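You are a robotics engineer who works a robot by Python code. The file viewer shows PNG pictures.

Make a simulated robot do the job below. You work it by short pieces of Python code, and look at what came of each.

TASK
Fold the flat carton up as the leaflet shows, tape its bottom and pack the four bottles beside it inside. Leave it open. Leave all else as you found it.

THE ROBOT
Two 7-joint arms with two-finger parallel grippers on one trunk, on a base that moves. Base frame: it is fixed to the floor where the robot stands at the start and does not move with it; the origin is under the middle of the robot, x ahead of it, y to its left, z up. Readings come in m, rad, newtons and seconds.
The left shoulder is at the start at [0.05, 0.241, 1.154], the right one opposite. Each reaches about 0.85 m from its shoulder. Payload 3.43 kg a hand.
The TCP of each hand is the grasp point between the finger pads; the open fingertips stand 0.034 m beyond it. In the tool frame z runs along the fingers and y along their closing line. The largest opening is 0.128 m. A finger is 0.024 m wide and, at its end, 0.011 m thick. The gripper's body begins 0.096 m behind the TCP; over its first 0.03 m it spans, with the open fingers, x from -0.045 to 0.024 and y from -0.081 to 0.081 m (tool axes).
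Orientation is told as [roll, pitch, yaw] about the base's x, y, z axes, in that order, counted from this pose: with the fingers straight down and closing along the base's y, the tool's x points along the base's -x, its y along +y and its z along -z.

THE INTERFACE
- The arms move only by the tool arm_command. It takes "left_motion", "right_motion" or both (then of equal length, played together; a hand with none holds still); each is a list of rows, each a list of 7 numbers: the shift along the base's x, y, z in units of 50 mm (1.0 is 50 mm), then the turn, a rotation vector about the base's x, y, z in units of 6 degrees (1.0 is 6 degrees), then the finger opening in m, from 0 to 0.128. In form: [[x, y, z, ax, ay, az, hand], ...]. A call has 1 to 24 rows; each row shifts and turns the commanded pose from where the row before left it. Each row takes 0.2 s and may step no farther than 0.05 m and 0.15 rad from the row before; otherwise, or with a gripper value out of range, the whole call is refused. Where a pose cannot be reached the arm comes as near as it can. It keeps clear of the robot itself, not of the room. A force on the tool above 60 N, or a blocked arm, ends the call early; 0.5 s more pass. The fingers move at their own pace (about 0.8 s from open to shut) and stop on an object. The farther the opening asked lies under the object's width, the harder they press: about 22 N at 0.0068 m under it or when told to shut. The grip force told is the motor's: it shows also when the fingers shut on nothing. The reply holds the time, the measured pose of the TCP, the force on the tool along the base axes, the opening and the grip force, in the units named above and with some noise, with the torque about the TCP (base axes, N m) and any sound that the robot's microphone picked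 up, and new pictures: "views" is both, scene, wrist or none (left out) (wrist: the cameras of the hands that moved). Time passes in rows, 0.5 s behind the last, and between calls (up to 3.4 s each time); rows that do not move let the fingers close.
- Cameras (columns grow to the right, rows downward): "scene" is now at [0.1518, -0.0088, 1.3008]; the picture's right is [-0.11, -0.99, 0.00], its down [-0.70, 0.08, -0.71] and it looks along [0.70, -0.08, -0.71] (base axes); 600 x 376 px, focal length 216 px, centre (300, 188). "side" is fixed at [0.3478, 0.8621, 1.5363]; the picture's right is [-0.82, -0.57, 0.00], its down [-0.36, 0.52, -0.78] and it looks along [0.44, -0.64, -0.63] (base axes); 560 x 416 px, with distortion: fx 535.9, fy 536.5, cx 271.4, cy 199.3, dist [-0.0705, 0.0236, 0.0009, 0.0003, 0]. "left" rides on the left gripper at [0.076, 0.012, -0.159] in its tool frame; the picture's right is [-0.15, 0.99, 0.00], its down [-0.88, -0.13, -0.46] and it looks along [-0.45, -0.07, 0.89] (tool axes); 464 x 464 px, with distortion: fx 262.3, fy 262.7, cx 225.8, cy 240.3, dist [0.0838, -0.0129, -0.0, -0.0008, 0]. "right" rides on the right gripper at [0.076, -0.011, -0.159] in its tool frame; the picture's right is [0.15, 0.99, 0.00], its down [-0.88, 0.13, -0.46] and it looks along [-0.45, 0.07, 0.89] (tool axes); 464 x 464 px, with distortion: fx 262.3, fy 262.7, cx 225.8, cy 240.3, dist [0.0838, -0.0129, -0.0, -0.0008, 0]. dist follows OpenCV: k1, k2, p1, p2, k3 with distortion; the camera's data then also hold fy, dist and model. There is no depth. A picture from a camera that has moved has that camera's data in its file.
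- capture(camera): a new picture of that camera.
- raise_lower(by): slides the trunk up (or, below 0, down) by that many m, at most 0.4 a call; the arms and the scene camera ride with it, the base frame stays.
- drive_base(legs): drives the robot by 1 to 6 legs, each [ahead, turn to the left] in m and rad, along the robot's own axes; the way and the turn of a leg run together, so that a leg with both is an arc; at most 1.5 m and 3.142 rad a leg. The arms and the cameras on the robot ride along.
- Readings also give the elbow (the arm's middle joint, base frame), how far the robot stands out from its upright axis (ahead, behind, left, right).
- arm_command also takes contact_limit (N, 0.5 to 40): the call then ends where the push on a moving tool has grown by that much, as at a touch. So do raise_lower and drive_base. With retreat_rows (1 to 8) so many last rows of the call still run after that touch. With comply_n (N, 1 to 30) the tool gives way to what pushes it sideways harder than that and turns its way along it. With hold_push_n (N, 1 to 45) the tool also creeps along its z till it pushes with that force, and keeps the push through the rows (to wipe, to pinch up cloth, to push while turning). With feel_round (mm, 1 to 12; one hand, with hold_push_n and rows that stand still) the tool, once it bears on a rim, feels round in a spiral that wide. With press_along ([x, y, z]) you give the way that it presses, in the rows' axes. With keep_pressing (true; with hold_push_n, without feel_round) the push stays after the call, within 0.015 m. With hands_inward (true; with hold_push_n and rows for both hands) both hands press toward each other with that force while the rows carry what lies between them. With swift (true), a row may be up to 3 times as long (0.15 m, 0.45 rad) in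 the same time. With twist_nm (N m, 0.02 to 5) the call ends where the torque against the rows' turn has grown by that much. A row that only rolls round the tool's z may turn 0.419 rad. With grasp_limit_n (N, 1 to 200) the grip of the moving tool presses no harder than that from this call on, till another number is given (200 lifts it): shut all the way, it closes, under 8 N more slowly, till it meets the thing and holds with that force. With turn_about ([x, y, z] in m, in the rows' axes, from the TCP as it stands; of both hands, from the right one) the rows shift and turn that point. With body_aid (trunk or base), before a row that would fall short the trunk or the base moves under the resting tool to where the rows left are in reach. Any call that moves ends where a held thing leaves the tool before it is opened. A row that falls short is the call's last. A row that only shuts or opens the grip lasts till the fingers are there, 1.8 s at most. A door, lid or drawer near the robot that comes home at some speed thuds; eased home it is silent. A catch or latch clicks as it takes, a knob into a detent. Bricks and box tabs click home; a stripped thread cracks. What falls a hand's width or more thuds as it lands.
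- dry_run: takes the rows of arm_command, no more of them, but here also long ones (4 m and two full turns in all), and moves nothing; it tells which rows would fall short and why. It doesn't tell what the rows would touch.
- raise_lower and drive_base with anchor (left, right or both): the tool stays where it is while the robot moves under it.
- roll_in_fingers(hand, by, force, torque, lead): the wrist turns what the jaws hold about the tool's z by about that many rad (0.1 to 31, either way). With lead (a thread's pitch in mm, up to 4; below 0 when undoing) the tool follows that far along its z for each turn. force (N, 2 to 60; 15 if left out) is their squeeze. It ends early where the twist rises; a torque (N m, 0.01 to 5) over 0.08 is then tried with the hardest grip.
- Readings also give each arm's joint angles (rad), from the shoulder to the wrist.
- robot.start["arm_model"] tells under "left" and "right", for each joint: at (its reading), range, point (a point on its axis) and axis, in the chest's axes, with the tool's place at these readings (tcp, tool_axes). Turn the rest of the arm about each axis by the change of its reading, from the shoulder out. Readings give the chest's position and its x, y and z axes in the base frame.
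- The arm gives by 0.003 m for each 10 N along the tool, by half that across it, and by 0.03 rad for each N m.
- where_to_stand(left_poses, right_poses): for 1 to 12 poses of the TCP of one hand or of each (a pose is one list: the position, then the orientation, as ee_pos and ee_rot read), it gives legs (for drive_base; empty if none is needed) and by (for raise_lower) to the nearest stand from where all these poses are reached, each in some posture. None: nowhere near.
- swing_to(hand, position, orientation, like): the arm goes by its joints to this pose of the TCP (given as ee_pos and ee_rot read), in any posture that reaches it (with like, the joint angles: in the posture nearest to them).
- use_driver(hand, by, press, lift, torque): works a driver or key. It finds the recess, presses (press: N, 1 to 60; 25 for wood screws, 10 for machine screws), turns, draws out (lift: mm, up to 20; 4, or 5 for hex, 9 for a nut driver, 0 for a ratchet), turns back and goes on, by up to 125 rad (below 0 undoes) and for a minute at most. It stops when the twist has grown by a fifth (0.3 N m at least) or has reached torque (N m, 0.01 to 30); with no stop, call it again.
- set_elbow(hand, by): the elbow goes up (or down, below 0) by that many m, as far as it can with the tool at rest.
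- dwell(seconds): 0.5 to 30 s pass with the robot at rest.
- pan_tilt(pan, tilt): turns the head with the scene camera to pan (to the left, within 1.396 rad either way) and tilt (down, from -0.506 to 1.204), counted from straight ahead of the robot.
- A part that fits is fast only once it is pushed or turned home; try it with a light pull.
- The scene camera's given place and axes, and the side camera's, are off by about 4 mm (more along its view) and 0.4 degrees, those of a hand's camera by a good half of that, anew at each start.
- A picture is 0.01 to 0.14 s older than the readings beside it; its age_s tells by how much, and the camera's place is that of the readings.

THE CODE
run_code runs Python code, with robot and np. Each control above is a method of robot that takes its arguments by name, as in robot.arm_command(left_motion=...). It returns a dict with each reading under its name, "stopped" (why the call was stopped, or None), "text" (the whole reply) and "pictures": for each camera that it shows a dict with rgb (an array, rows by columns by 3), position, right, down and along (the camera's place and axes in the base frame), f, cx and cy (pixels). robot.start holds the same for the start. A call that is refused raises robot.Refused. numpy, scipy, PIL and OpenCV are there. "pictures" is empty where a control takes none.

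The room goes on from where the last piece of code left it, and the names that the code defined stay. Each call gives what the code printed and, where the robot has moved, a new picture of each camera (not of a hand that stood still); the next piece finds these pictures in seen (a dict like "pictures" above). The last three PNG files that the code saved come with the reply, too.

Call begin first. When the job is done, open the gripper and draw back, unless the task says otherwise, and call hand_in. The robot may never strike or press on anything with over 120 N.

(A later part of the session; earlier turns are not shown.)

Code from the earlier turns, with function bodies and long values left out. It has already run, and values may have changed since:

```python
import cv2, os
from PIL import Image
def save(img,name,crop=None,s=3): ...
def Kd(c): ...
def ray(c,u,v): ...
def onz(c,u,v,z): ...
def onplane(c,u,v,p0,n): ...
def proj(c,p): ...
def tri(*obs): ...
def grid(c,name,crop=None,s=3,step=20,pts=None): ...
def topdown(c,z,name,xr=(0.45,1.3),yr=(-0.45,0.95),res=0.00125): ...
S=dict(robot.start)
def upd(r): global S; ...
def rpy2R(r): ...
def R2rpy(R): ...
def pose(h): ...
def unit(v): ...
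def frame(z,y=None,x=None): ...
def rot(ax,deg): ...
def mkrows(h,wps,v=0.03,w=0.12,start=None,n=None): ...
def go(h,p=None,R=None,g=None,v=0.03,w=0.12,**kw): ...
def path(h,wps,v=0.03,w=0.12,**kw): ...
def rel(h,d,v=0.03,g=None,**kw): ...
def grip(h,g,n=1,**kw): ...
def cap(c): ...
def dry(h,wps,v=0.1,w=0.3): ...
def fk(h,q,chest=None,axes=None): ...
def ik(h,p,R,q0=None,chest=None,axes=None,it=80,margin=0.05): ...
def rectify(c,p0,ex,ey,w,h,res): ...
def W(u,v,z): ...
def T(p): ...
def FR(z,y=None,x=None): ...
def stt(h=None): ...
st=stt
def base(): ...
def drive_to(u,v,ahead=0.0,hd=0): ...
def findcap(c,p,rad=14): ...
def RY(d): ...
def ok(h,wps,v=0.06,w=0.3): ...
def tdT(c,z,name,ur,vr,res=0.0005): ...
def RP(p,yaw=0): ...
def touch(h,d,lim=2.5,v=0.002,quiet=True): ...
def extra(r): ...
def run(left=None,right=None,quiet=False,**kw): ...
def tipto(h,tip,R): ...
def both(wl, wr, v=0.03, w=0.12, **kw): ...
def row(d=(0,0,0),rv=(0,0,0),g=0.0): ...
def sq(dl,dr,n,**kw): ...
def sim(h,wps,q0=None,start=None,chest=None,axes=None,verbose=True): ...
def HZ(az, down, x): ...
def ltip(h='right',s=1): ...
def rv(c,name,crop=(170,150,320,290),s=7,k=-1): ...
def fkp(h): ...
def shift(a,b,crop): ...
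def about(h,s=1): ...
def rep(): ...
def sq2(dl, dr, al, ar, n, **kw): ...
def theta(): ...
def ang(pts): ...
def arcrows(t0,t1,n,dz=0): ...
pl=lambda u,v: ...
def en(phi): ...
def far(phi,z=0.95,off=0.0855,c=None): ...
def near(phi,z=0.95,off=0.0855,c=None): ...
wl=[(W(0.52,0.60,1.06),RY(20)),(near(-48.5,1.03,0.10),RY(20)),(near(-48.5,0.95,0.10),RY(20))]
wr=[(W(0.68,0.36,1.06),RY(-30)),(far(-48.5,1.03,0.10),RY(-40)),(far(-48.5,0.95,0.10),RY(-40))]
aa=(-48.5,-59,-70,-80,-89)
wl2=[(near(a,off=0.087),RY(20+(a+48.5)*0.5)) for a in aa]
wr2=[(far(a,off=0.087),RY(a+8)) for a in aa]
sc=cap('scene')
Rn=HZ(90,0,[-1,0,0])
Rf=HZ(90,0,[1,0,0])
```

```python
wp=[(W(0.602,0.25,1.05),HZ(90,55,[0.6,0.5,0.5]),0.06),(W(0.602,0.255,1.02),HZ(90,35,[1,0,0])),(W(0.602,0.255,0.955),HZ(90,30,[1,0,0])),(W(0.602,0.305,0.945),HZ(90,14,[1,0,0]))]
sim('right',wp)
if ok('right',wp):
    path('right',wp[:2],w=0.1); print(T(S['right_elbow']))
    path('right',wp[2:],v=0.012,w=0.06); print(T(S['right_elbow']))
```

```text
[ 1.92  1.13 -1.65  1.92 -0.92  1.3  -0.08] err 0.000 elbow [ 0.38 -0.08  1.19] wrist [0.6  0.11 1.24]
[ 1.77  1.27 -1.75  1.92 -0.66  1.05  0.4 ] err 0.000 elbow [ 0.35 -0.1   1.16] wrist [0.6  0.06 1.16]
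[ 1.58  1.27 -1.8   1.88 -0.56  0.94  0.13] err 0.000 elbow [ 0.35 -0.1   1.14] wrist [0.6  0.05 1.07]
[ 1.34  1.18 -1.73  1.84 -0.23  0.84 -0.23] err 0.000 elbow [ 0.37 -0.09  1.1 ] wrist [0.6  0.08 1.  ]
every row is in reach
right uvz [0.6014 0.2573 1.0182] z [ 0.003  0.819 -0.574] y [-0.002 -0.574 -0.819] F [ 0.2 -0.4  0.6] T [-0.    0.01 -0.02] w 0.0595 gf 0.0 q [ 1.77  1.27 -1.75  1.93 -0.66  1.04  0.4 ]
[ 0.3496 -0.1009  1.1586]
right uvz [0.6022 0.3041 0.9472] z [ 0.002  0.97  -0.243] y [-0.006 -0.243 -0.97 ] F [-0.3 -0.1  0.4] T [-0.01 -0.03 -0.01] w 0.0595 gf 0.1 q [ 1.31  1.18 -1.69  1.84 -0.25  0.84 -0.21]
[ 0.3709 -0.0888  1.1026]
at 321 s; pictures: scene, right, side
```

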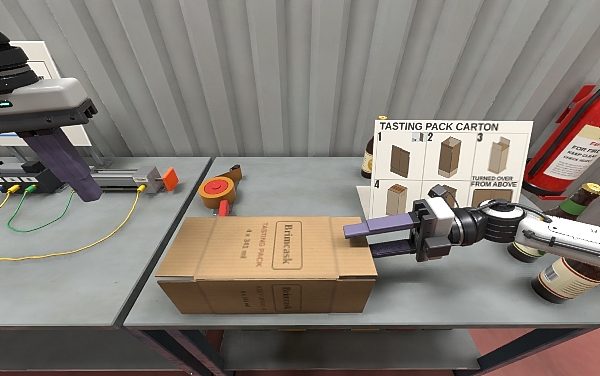

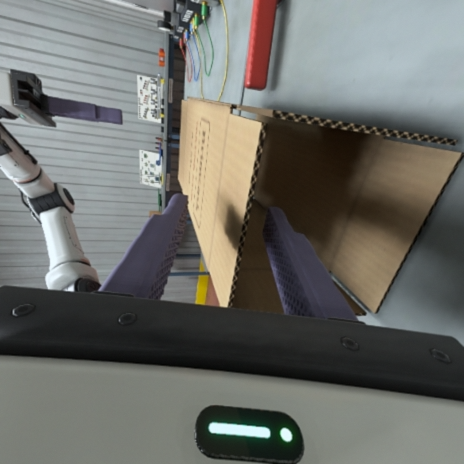

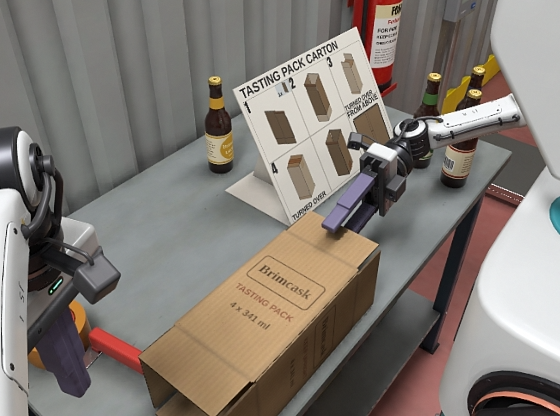

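```python
path('right',[(W(0.602,0.345,0.941),HZ(90,4,[1,0,0])),(W(0.602,0.385,0.9395),Rf)],v=0.008,w=0.06,contact_limit=4)
grip('right',0.02,2,quiet=True); grip('right',0.0,3)
rel('right',[0,0,0.12],v=0.015)
```

```text
right uvz [0.6015 0.3847 0.94  ] z [-0.005  1.     0.003] y [ 0.003  0.003 -1.   ] F [ 0.7  0.2 -0.1] T [ 0.01 -0.02  0.03] w 0.0595 gf 0.1 q [ 1.1   0.97 -1.61  1.78  0.03  0.76 -0.53]
right uvz [0.6015 0.3847 0.9397] z [-0.005  1.     0.001] y [ 0.003  0.001 -1.   ] F [ 0.1 -0.3  0.9] T [-0.07  0.    0.01] w 0.0032 gf 21.9 q [ 1.1   0.97 -1.61  1.78  0.03  0.76 -0.53]
right uvz [0.6012 0.3844 1.0599] z [-0.003  1.     0.003] y [ 0.003  0.003 -1.   ] F [ 0.1 -0.1 -1.1] T [-0.11 -0.02  0.  ] w 0.0032 gf 22.6 q [ 1.39  1.07 -1.61  1.97  0.03  0.68 -0.24]
at 329 s; pictures: scene, right, side
```

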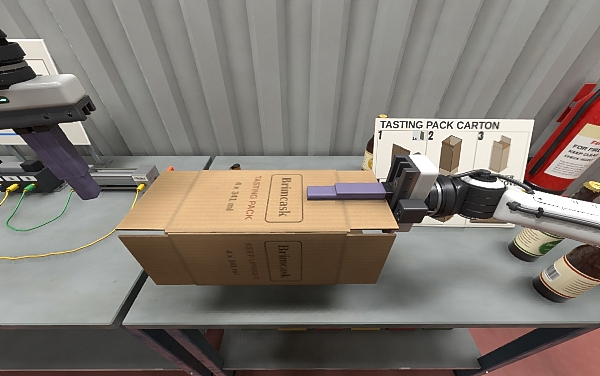

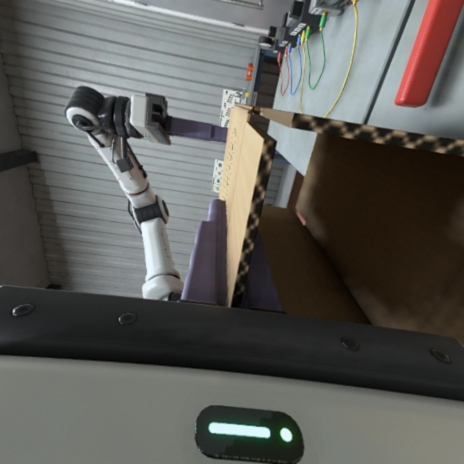

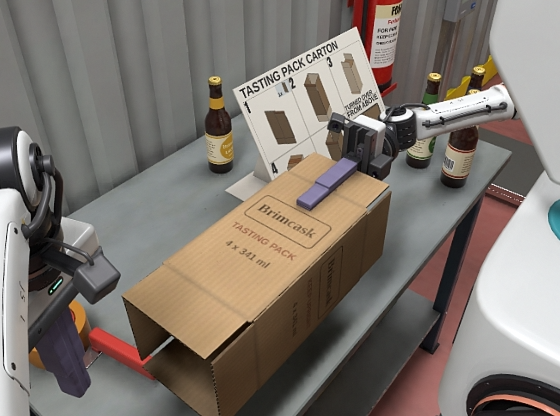

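```python
go('right',W(0.602,0.345,1.07),Rf,v=0.015,quiet=True)
RL=HZ(-90,0,[0,0,1])
wp=[(W(0.60,0.78,1.06),RY(80)),(W(0.60,0.76,1.01),HZ(-90,10,[0,0,1]))]
sim('left',wp)
if ok('left',wp): path('left',wp)
st('right'); print(T(S['right_elbow']))
cl=cap('left'); 
def cart():
    p,R=pose('right'); return p,R
def cp(ax,lat,ver):
    # ax: along the axis from the bottom crease plane (outward +), lat: along tool x, ver: up from the centre (against tool y)
    p,R=pose('right'); return p+(0.226+ax+CO[0])*R[:,2]+(lat+CO[1])*R[:,0]+(0.0685-ver-CO[2])*R[:,1]
CO=np.zeros(3)
cor=[cp(a,l,v_) for a in (0,0.068) for l in (-0.0715,0.0715) for v_ in (-0.067,0.067)]
grid(cl,'a.png',(100,40,360,290),4,20,cor); grid(cap('scene'),'b.png',(110,140,320,300),5,20,cor)
```

```text
[ 2.36  1.13 -2.04  1.82 -1.2   1.75 -1.09] err 0.000 elbow [0.35 0.94 1.24] wrist [0.6  0.78 1.3 ]
[ 1.82  1.4  -2.14  1.43 -0.07  1.51 -1.88] err 0.000 elbow [0.31 0.97 1.14] wrist [0.6  0.99 1.05]
every row is in reach
left uvz [0.5986 0.7582 1.0073] z [ 0.002 -0.985 -0.175] y [-1.    -0.003  0.002] F [-0.5  0.2 -0.8] T [-0.    0.03 -0.01] w 0.0 gf 17.6 q [ 1.73  1.4  -2.07  1.43 -0.08  1.5  -1.89]
right uvz [0.6016 0.347  1.0694] z [-0.003  1.     0.003] y [ 0.003  0.003 -1.   ] F [ 0.6  0.2 -0.9] T [-0.11 -0.01  0.  ] w 0.0032 gf 22.2 q [ 1.4   1.16 -1.6   1.95  0.02  0.79 -0.22]
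[ 0.3794 -0.0875  1.1151]
at 335 s; pictures: scene, right, left, side, a.png, b.png
```

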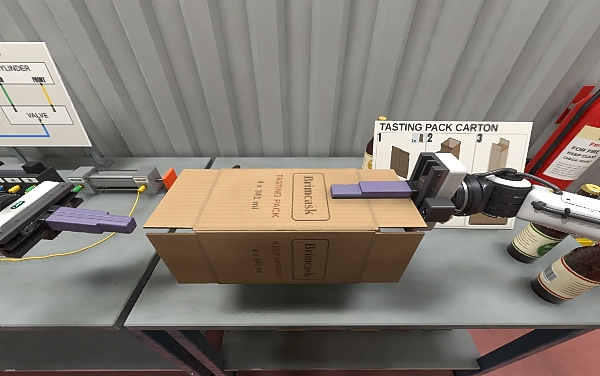

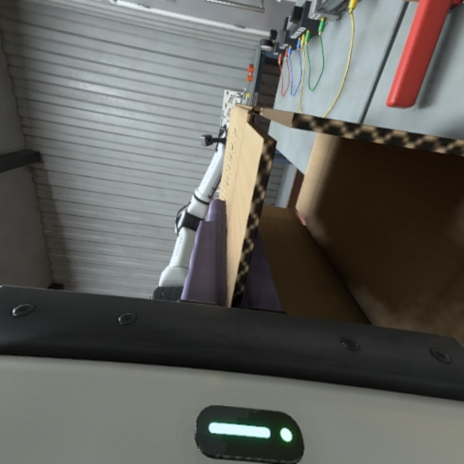

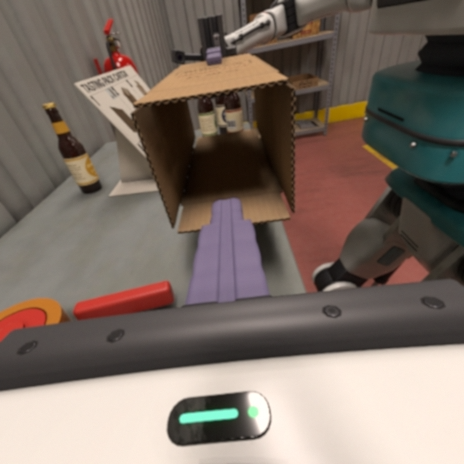

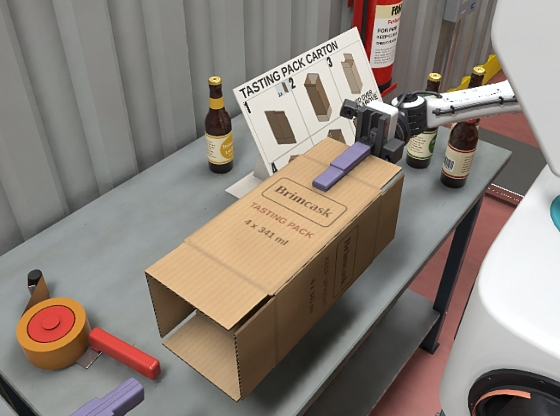

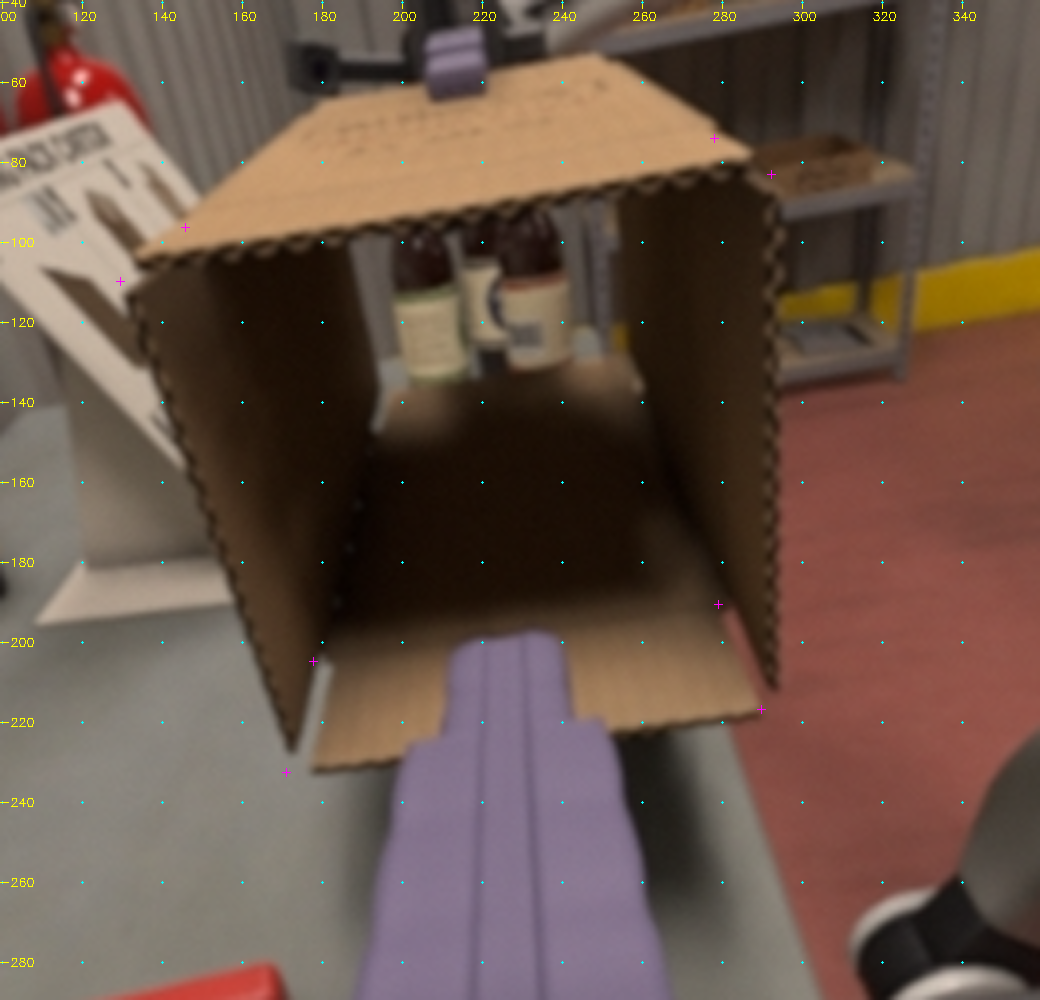

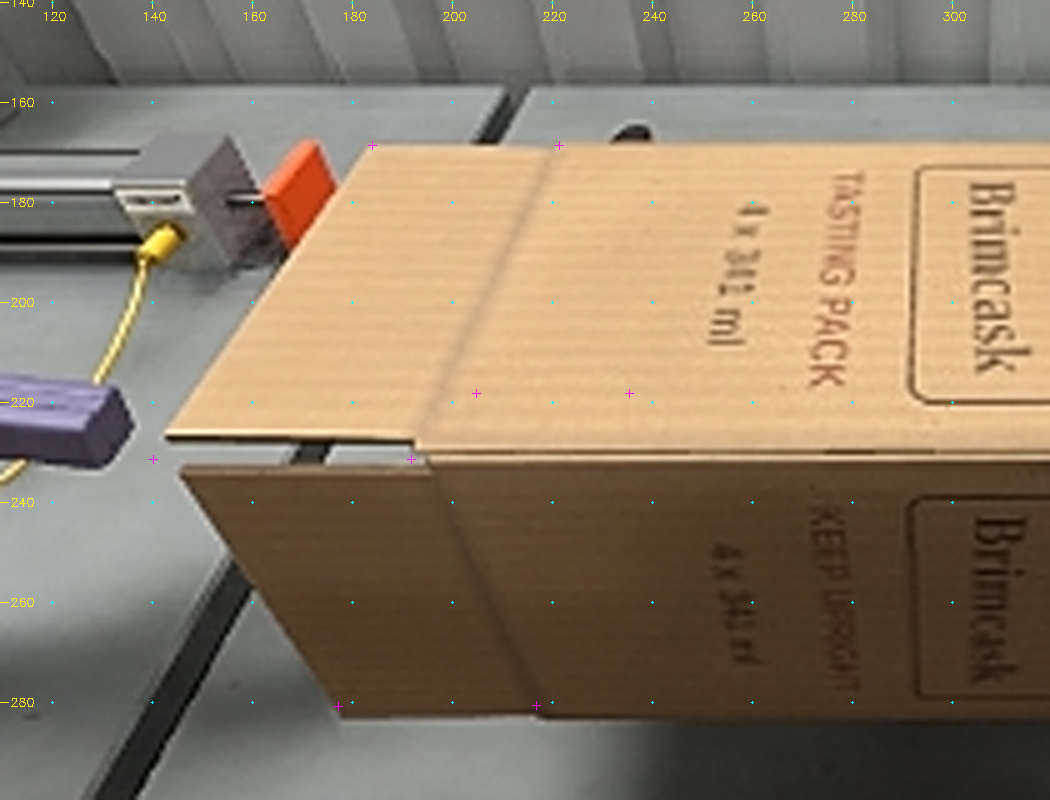

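```python
RL=HZ(-90,0,[0,0,1])
def minor(side,phi,r=0.05,gap=0.0):
    # side -1 near, +1 far
    a=np.radians(phi); s=-side
    lat=side*0.0715+s*(r*np.sin(a)-(0.011+gap)*np.cos(a)); ax=-0.004+r*np.cos(a)+(0.011+gap)*np.sin(a)
    return cp(ax,lat,0)-0.028*RL[:,2]
path('left',[(minor(-1,0,0.11,0.012),RL),(minor(-1,0,0.05,0.012),RL)],v=0.02,quiet=True)
def F(h): return np.round(T(S[h+'_wrist_force']),1)
def Tq(h): return np.round(T(S[h+'_wrist_torque']),2)
a0=0
for a1 in (30,60,90,124):
    wp=[(minor(-1,a),RL) for a in np.linspace(a0,a1,5)]
    run(left=mkrows('left',wp,v=0.008)+[row()]*4,quiet=True,contact_limit=8); a0=a1
    print(a1,F('left'),F('right'),Tq('right'))
cA=cap('left')
path('left',[(minor(-1,a),RL) for a in (112,100,88)]+[(minor(-1,88,0.05,0.05),RL)],v=0.008,quiet=True)
cB=cap('left')
Image.fromarray(cv2.resize(np.hstack([cA['rgb'][40:290,80:380],cB['rgb'][40:290,80:380]]),None,fx=2,fy=2,interpolation=cv2.INTER_CUBIC)).save('a.png')
```

```text
30 [-3.4  0.7 -0.4] [ 3.3 -0.5 -0.9] [-0.3  -0.17 -0.76]
60 [-3.9  7.2  0.9] [ 3.8 -6.5 -2.2] [-0.69 -0.23 -0.91]
STOP 0 stopped in row 6 (left hand): the force on the tool changed by as much as was asked; the commanded p
90 [-0.6  3.6 -0.6] [ 1.1 -2.7 -0.3] [-0.1  -0.05 -0.23]
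STOP 0 stopped in row 5 (left hand): the force on the tool changed by as much as was asked; the commanded p
124 [-0.1  4.2 -0.8] [ 1.7 -2.2  0.6] [-0.11 -0.04 -0.17]
at 349 s; pictures: scene, right, left, side, a.png
```

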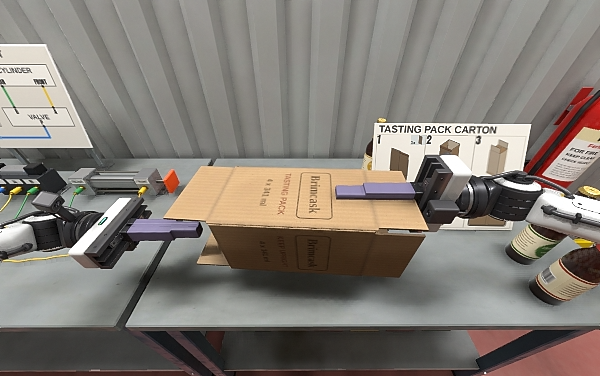

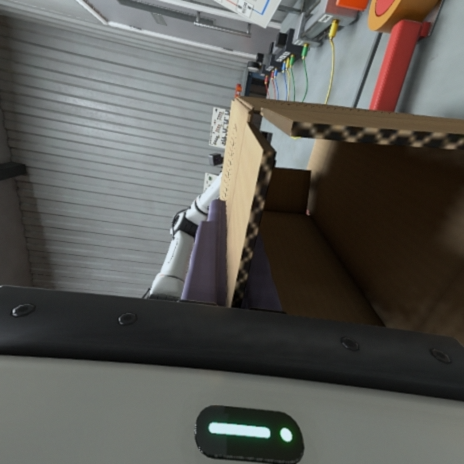

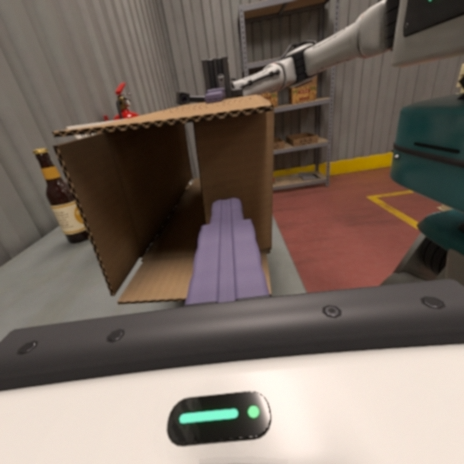

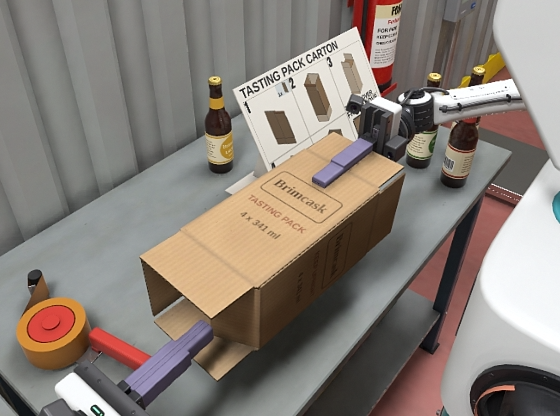

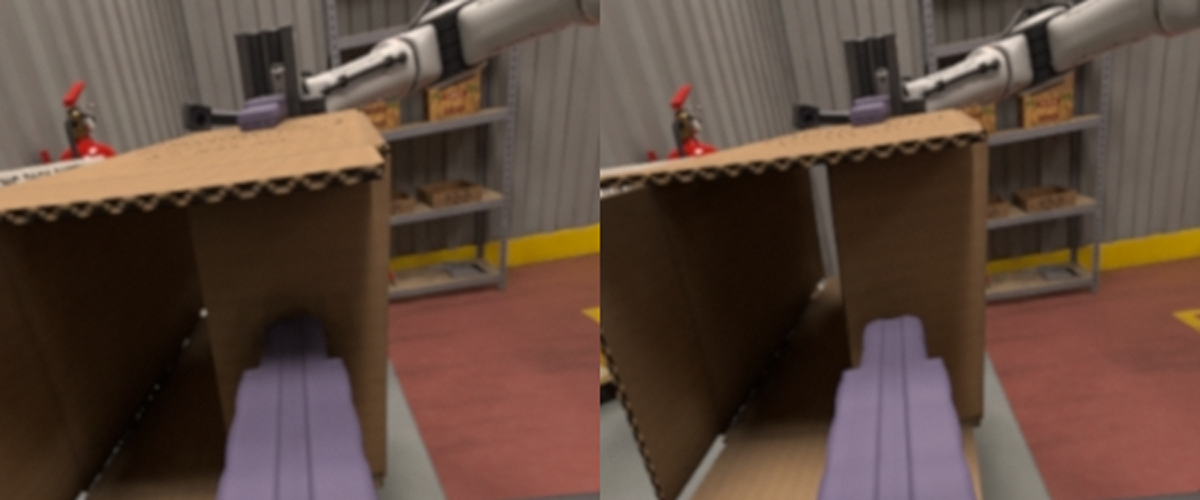

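```python
st()
sc=cap('scene'); tdT(sc,1.071,'a.png',(0.49,0.73),(0.22,0.68),0.0004)
cr=cap('right'); grid(cap('side'),'b.png',(125,220,285,390),5,20)
```

```text
left uvz [0.6026 0.6472 0.9904] z [-0.007 -1.     0.003] y [-1.     0.007  0.002] F [-0.3 -0.3  0. ] T [ 0.02 -0.01  0.03] w 0.0 gf 16.8 q [ 1.46  1.28 -1.95  1.63  0.11  1.24 -2.08]
right uvz [0.6068 0.3371 1.0677] z [ 0.053  0.998 -0.03 ] y [ 0.015 -0.031 -0.999] F [ 0.5 -0.3 -0.4] T [-0.08  0.01  0.02] w 0.0032 gf 22.0 q [ 1.37  1.2  -1.57  1.96 -0.03  0.74 -0.2 ]
at 349 s; pictures: a.png, b.png
```

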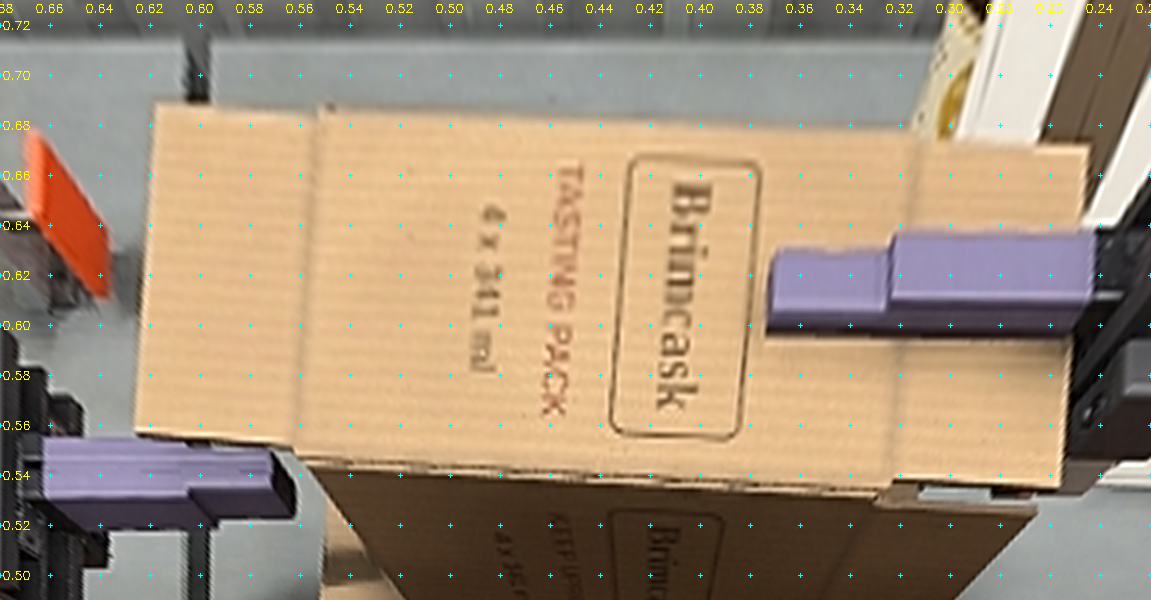

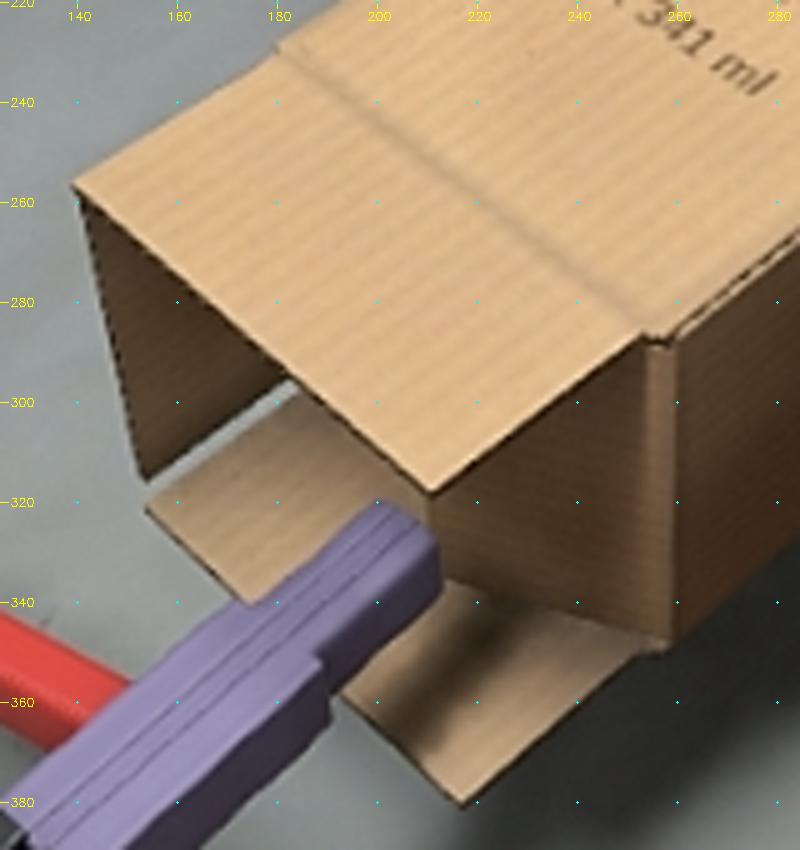

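```python
sd=cap('side'); zb=T(cp(0,-0.07,-0.064))[2]
a,b=T(onz(sd,254,348,zb)),T(onz(sd,212,335,zb)); print(a,b,np.degrees(np.arctan2((b-a)[0],(b-a)[1]))-3)
rel('left',W(0,0.06,0),quiet=True)
go('right',W(0.602,0.345,1.07),Rf,v=0.01)
PR=pose('right')
def cp(ax,lat,ver,PRx=None):
    p,R=PRx if PRx is not None else PR
    return p+(0.226+ax+CO[0])*R[:,2]+(lat+CO[1])*R[:,0]+(0.0685-ver-CO[2])*R[:,1]
path('left',[(minor(1,0,0.11,0.012),RL),(minor(1,0,0.055,0.012),RL)],v=0.02,quiet=True)
def flapang(side):
    # angle of the fingertip about the hinge, from the measured poses
    p,R=pose('right'); pl,Rl_=pose('left'); q=pl+0.028*Rl_[:,2]-cp(-0.004,side*0.0715,0,(p,R))
    x=-side*(q@R[:,0]); y=q@R[:,2]; rr=np.hypot(x,y); return np.degrees(np.arctan2(x,y)+np.arcsin(0.011/rr)),rr
a0=0
for a1 in (20,40,60,80,100,118):
    wp=[(minor(1,a,0.057)+W(-0.006*np.cos(np.radians(a)),0,0),RL) for a in np.linspace(a0,a1,4)]
    run(left=mkrows('left',wp,v=0.008)+[row()]*3,quiet=True); a0=a1
    print(a1,np.round(flapang(1),3),F('left'),F('right'),Tq('right'))
    if np.linalg.norm(F('left'))>10: break
```

```text
[0.5702 0.5643 0.9274] [0.6291 0.5848 0.9274] 67.84639039644134
right uvz [0.6009 0.3454 1.0706] z [0.003 1.    0.002] y [ 0.     0.002 -1.   ] F [ 0.1 -0.4 -1.3] T [-0.15  0.01  0.03] w 0.0032 gf 22.4 q [ 1.38  1.16 -1.57  1.95  0.    0.78 -0.19]
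20 [30.81   0.062] [ 0.3  6.2 -2. ] [ 0.8 -5.3  0.9] [-0.05 -0.12 -0.38]
40 [43.425  0.062] [ 0.9  2.8 -1.8] [-1.  -3.3 -0.2] [-0.07 -0.01  0.07]
60 [61.23  0.06] [ 0.8  2.2 -1.3] [-1.4 -2.1  0.6] [-0.01 -0.01  0.11]
80 [79.673  0.057] [ 0.9  1.4 -0.8] [-1.5 -2.4 -1. ] [-0.28  0.06  0.31]
100 [100.977   0.055] [ 1.9  2.7 -0.2] [-2.  -2.6 -1.7] [-0.33  0.07  0.21]
118 [115.85    0.056] [ 0.9  3.4 -1. ] [-1.  -3.8  0. ] [-0.24  0.08  0.13]
at 363 s; pictures: scene, right, left, side
```

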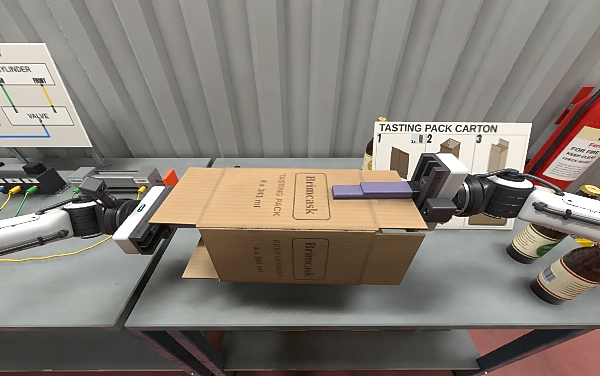

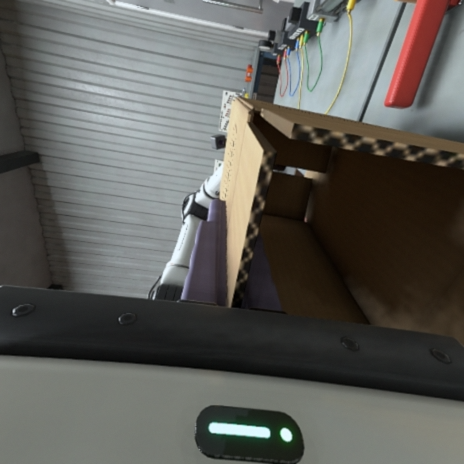

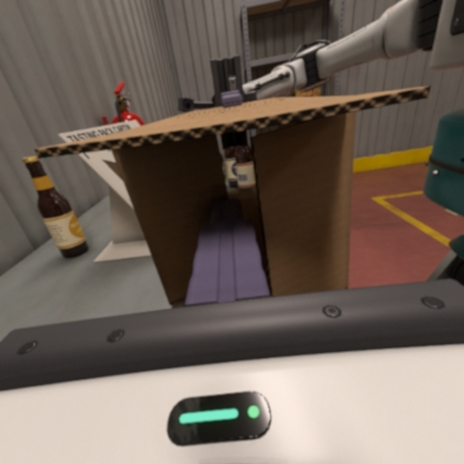

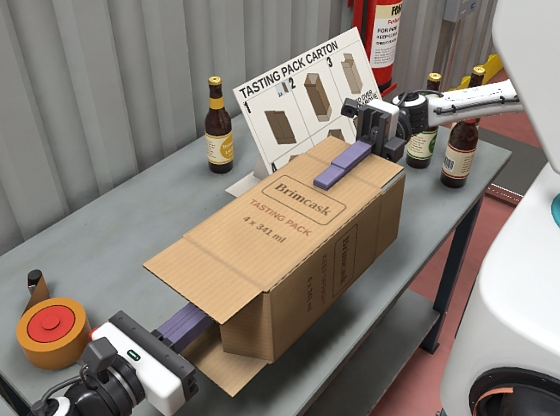

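```python
path('left',[(minor(1,a,0.057),RL) for a in (105,95,85)]+[(minor(1,85,0.057,0.05),RL)],v=0.008,quiet=True)
RLk=HZ(-90,12,[0,0,1])
go('left',cp(0.11,0,-0.0),RLk,0.10,quiet=True)
cl=cap('left')
def minpts(an,af):
    out=[]
    for side,a in ((-1,an),(1,af)):
        a=np.radians(a)
        out+=[cp(-0.004,side*0.0715,-0.064),cp(-0.004+0.067*np.cos(a),side*(0.0715-0.067*np.sin(a)),-0.064),cp(-0.004+0.067*np.cos(a),side*(0.0715-0.067*np.sin(a)),0.064)]
    return out
grid(cl,'a.png',(110,50,350,260),5,20,minpts(70,90)+minpts(60,80))
```

```text
at 367 s; pictures: scene, left, side, a.png
```

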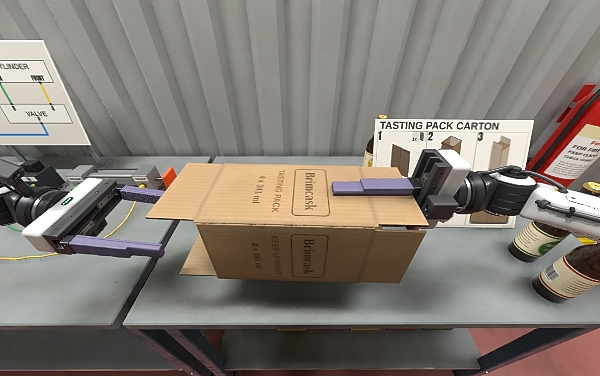

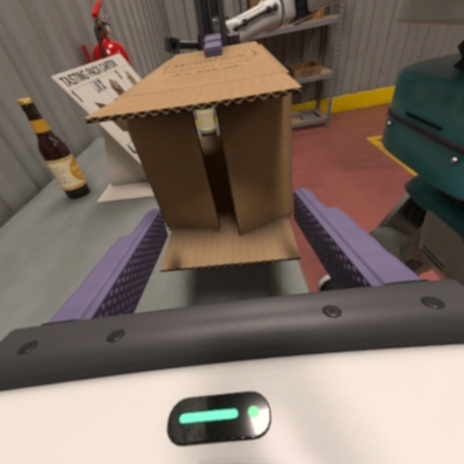

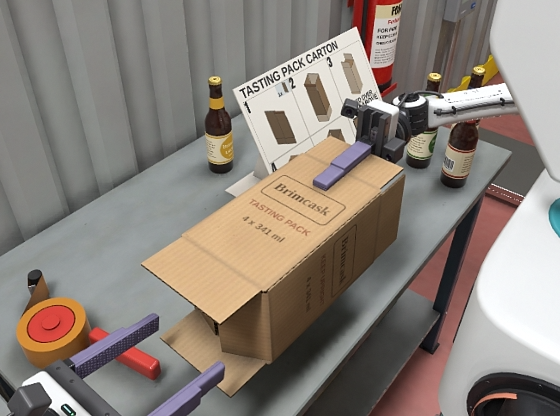

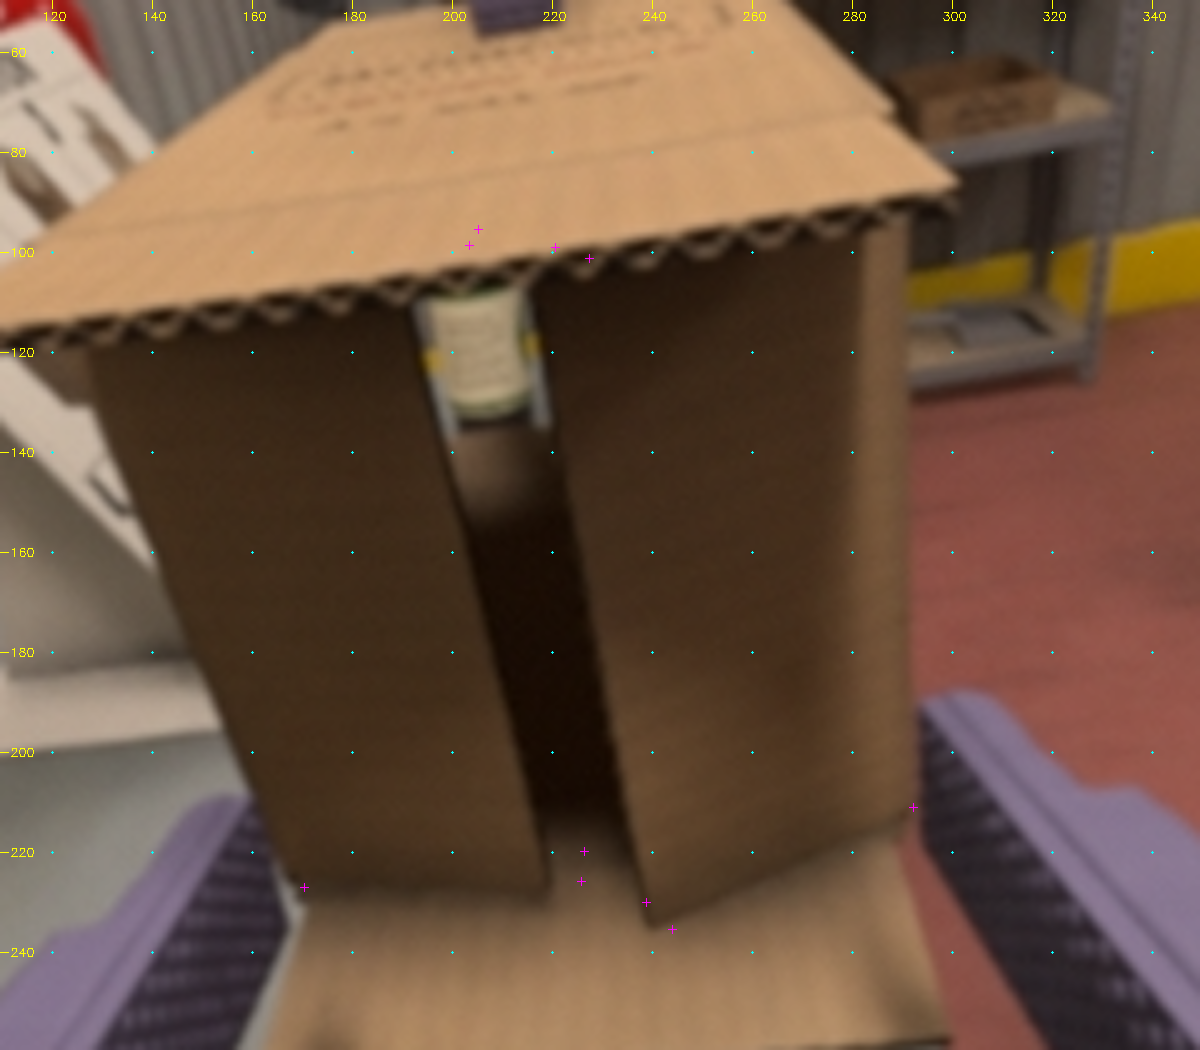

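```python
def tipax(ax,lat=0,ver=0): return cp(ax,lat,ver)-0.034*RL[:,2]
go('left',tipax(0.035,0.002),RL,0.046,quiet=True)
for ax in (0.0,-0.02,-0.035,-0.049):
    run(left=mkrows('left',[(tipax(ax,0.002),RL)],v=0.005)+[row(g=0.046)]*3,quiet=True); print(ax,F('left'),F('right'),Tq('right'),S['left_grip_width'])
cA=cap('left')
for t in (3,10,20):
    upd(robot.dwell(seconds=t)); print(t,F('left'),F('right'),Tq('right'))
go('left',tipax(0.04,0.002),RL,v=0.008,quiet=True)
go('left',cp(0.11,0,-0.0),RLk,0.10,quiet=True)
cl=cap('left'); grid(cl,'a.png',(110,150,350,260),5,20,minpts(90,90)+minpts(80,80)+minpts(100,100))
```

```text
0.0 [ 1.1  4.2 -1.7] [-0.4 -3.6  0. ] [-0.31  0.07  0.17] 0.0453
-0.02 [-0.4  8.4 -2.6] [-0.  -8.3  1. ] [-0.16  0.04  0.13] 0.0465
-0.035 [ 0.4 11.  -1.9] [ -0.4 -10.5   0.9] [-0.32  0.05  0.12] 0.0461
-0.049 [ 0.6 18.2 -3. ] [ -1.3 -17.6   2.8] [-0.68  0.13  0.48] 0.0457
3 [ 1.7 18.3 -2.4] [ -0.9 -17.4   2.9] [-0.68  0.13  0.5 ]
10 [ 0.8 17.3 -3.2] [ -0.5 -16.9   2.9] [-0.71  0.08  0.53]
20 [ 1.8 16.1 -2.6] [ -1.6 -17.1   2.1] [-0.66  0.1   0.54]
at 411 s; pictures: scene, side, a.png
```

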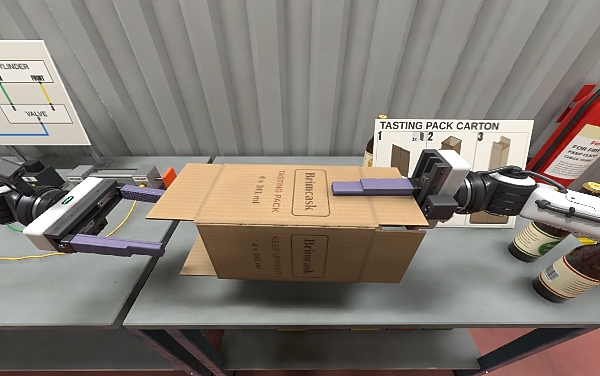

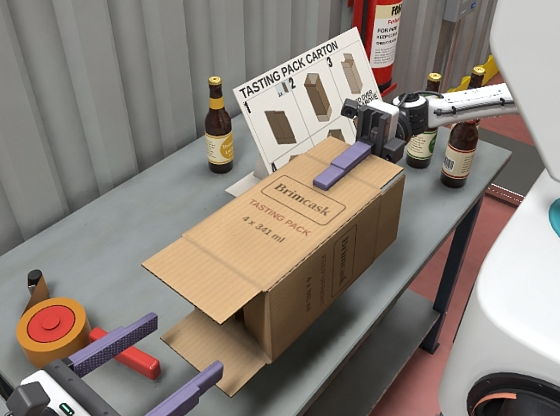

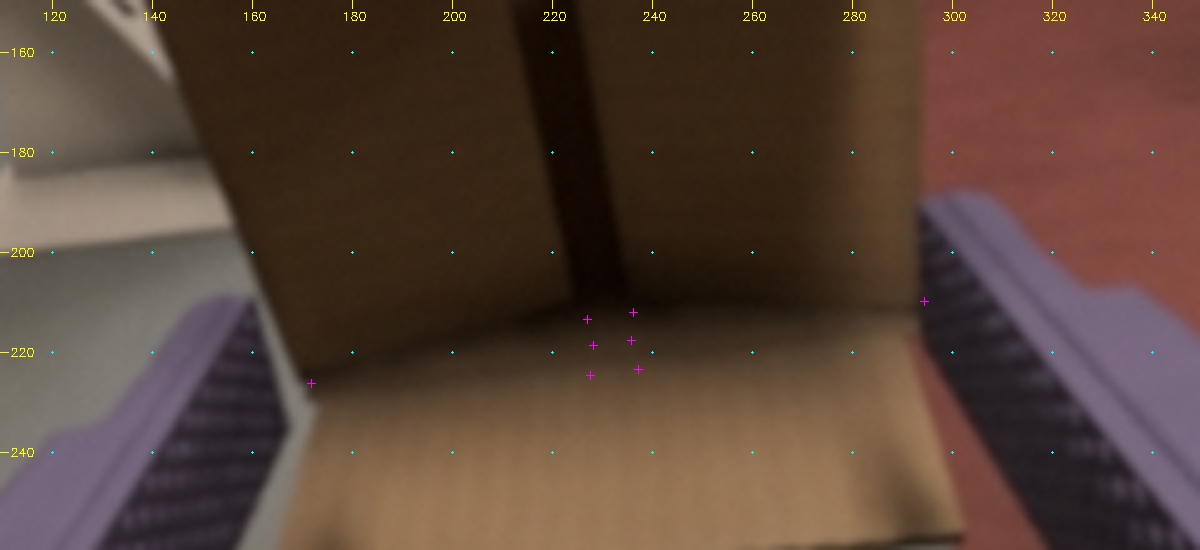

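```python
def major(side,phi,r=0.055,gap=0.0,lat=0.002):
    # side +1 upper, -1 lower; returns TCP for the left hand in RL
    a=np.radians(phi); o=0.007+gap
    ver=side*(0.067-r*np.sin(a)+o*np.cos(a)+0.008); ax=r*np.cos(a)+o*np.sin(a)
    return cp(ax,lat,ver)-0.030*RL[:,2]
def majang(side):
    p,R=pose('right'); pl,Rl_=pose('left'); q=pl+0.030*Rl_[:,2]-side*0.008*Rl_[:,0]-cp(0,0,side*0.067,(p,R))
    x=side*(q@R[:,1]); y=q@R[:,2]; rr=np.hypot(x,y); return np.degrees(np.arctan2(x,y)+np.arcsin(0.007/rr)),rr
path('left',[(major(1,0,0.11,0.012),RL,0.0),(major(1,0,0.055,0.012),RL)],v=0.02,quiet=True)
a0=0
for a1 in (20,40,60,80,90,96,101):
    wp=[(major(1,a)+np.array([0,0,-0.004*np.cos(np.radians(a))]),RL) for a in np.linspace(a0,a1,4)]
    run(left=mkrows('left',wp,v=0.008)+[row()]*3,quiet=True); a0=a1
    print(a1,np.round(majang(1),3),F('left'),F('right'),Tq('right'))
    if np.linalg.norm(F('left'))>7: break
```

```text
20 [14.958  0.058] [0.6 0.3 2.4] [-0.1 -0.6 -3.9] [-0.93  0.01  0.03]
40 [29.347  0.052] [0.2 1.5 4.2] [-0.7 -1.9 -6.2] [-1.32  0.   -0.04]
60 [53.523  0.05 ] [0.3 2.8 4.2] [-0.1 -2.3 -5. ] [-1.27 -0.03  0.02]
80 [75.324  0.047] [0.1 3.9 4. ] [ 0.7 -3.4 -5. ] [-1.14  0.01 -0.03]
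90 [86.859  0.048] [0.4 3.6 3.3] [ 0.7 -3.2 -4.5] [-1.06 -0.03  0.04]
96 [91.003  0.05 ] [0.8 6.3 2.9] [ 0.5 -5.6 -3.7] [-0.93 -0.01  0.02]
101 [93.182  0.05 ] [-0.5 11.4  1.4] [  0.2 -12.4  -3.1] [-0.95 -0.01 -0.03]
at 424 s; pictures: scene, right, left, side
```

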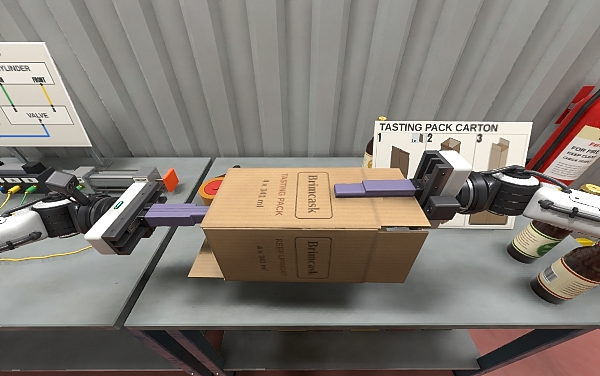

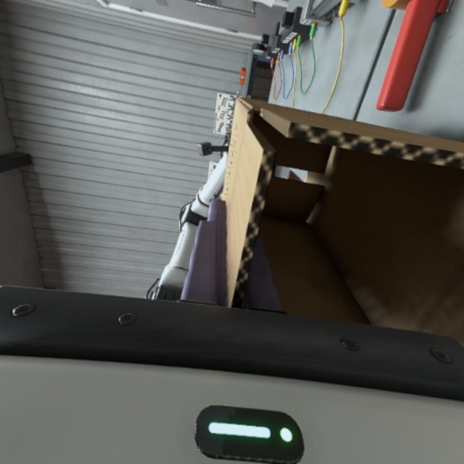

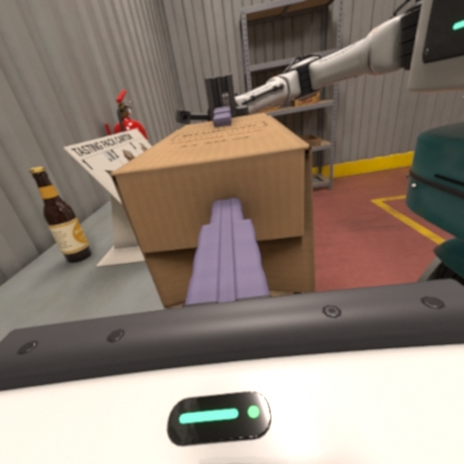

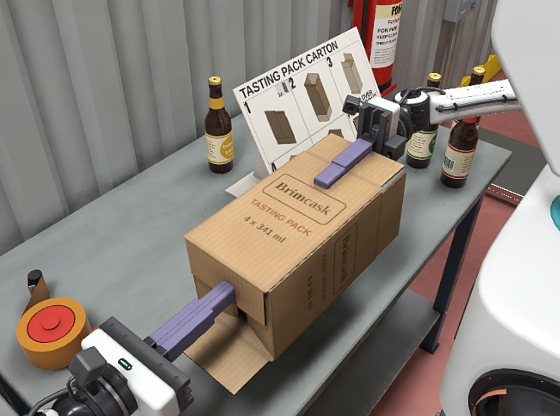

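```python
def majpts(angs,side=1):
    out=[]
    for a in angs:
        a=np.radians(a); out+=[cp(0.067*np.cos(a)+0.003*np.sin(a),l,side*(0.067-0.067*np.sin(a)+0.003*np.cos(a))) for l in (-0.0685,0.0685)]
    return out
def rel_major(side=1):
    path('left',[(major(side,a),RL) for a in (88,75,62,50)]+[(major(side,50,0.055,0.03),RL)],v=0.008,quiet=True)
rel_major(); s1=cap('side'); c1=cap('scene')
path('left',[(major(1,a,0.057),RL) for a in (50,62,75,88,99)],v=0.008)
upd(robot.dwell(seconds=30)); print(F('left'))
rel_major(); s2=cap('side'); c2=cap('scene')
pts=majpts((40,50,60,70,80,90))
grid(s1,'a.png',(150,210,290,330),5,0,pts); grid(s2,'b.png',(150,210,290,330),5,0,pts)
Image.fromarray(np.hstack([np.array(Image.open('a.png')),np.array(Image.open('b.png'))])).save('a.png'); os.remove('b.png')
```

```text
left uvz [0.6041 0.603  1.0197] z [ 0.001 -1.     0.009] y [-1.    -0.001  0.005] F [-1.   6.1 -0.6] T [-0.15 -0.05 -0.1 ] w 0.0 gf 17.0 q [ 1.41  1.28 -1.77  1.77  0.07  1.08 -1.95]
[ 0.3  7.3 -0.1]
at 463 s; pictures: scene, right, left, side, a.png
```

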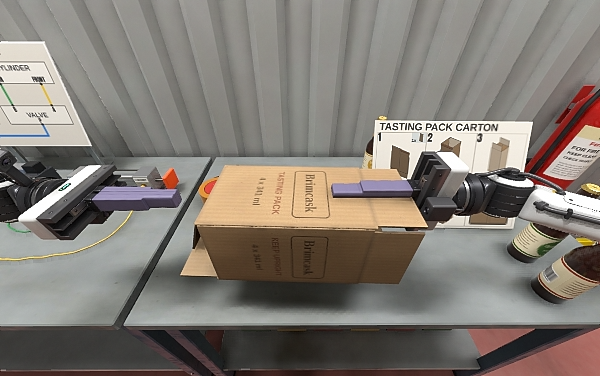

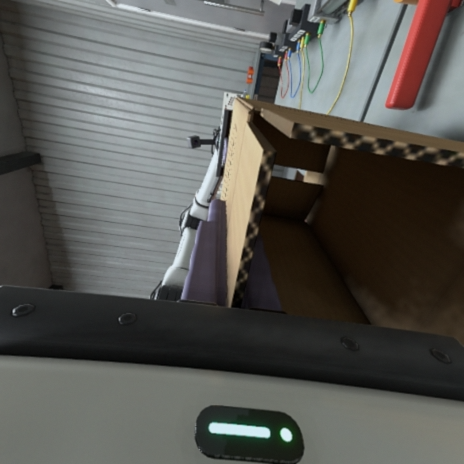

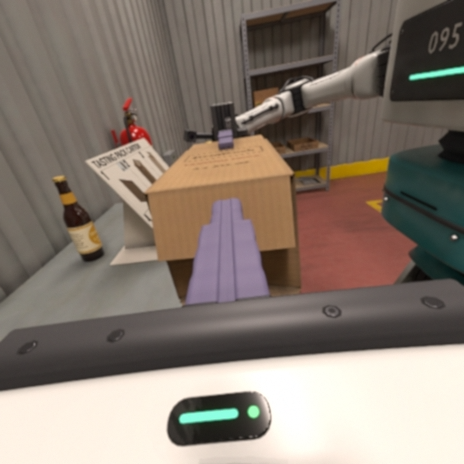

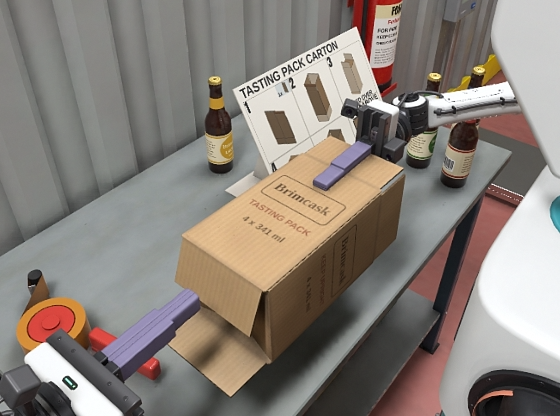

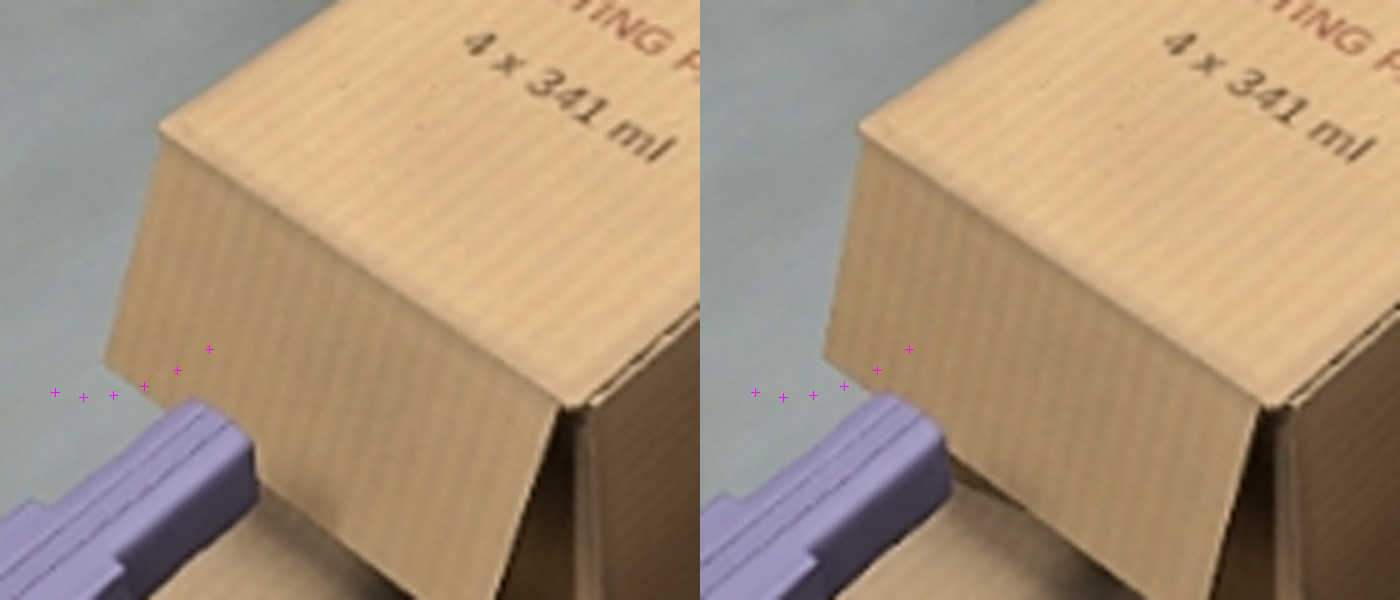

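```python
off=np.array([182,235.3])-proj(s2,cp(0.001,0.0715,0.069)); print(off)
def sideang(u,v):
    aa=np.arange(20,100); q=proj(s2,[majpts([a])[1] for a in aa])+off; d=np.linalg.norm(q-[u,v],axis=1); return aa[d.argmin()],d.min()
print(sideang(170.7,282),sideang(174.3,280.7))
path('left',[(major(1,0,0.11,-0.03),RL),(major(-1,0,0.11,0.012),RL),(major(-1,0,0.055,0.012),RL)],v=0.02,quiet=True)
a0=0
for a1 in (20,40,60,80,90,97):
    wp=[(major(-1,a)+np.array([0,0,0.004*np.cos(np.radians(a))]),RL) for a in np.linspace(a0,a1,4)]
    run(left=mkrows('left',wp,v=0.008)+[row()]*3,quiet=True); a0=a1
    print(a1,np.round(majang(-1),3),F('left'),F('right'),Tq('right'))
    if np.linalg.norm(F('left'))>8: break
```

```text
[-3.6804 -4.7763]
(np.int64(64), np.float64(1.2572512195746586)) (np.int64(70), np.float64(1.3733900904277656))
20 [17.146  0.051] [-0.3  1.  -4.2] [ 0.2 -1.6  2.5] [0.8  0.01 0.02]
40 [35.921  0.053] [-0.3  2.  -4.4] [ 0.3 -2.6  2.4] [ 0.57 -0.02  0.01]
60 [56.98   0.052] [-0.5  2.3 -3.4] [-0.  -2.   3.2] [0.65 0.01 0.  ]
80 [79.261  0.053] [-0.7  2.3 -2.6] [-0.7 -3.2  2.4] [0.39 0.   0.  ]
90 [90.148  0.052] [ 0.4  2.9 -3.5] [ 0.9 -3.3  2.5] [ 0.34  0.01 -0.03]
97 [91.593  0.055] [ 1.   5.6 -3.9] [-0.7 -5.6  1.8] [0.11 0.05 0.13]
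at 476 s; pictures: scene, left, side
```

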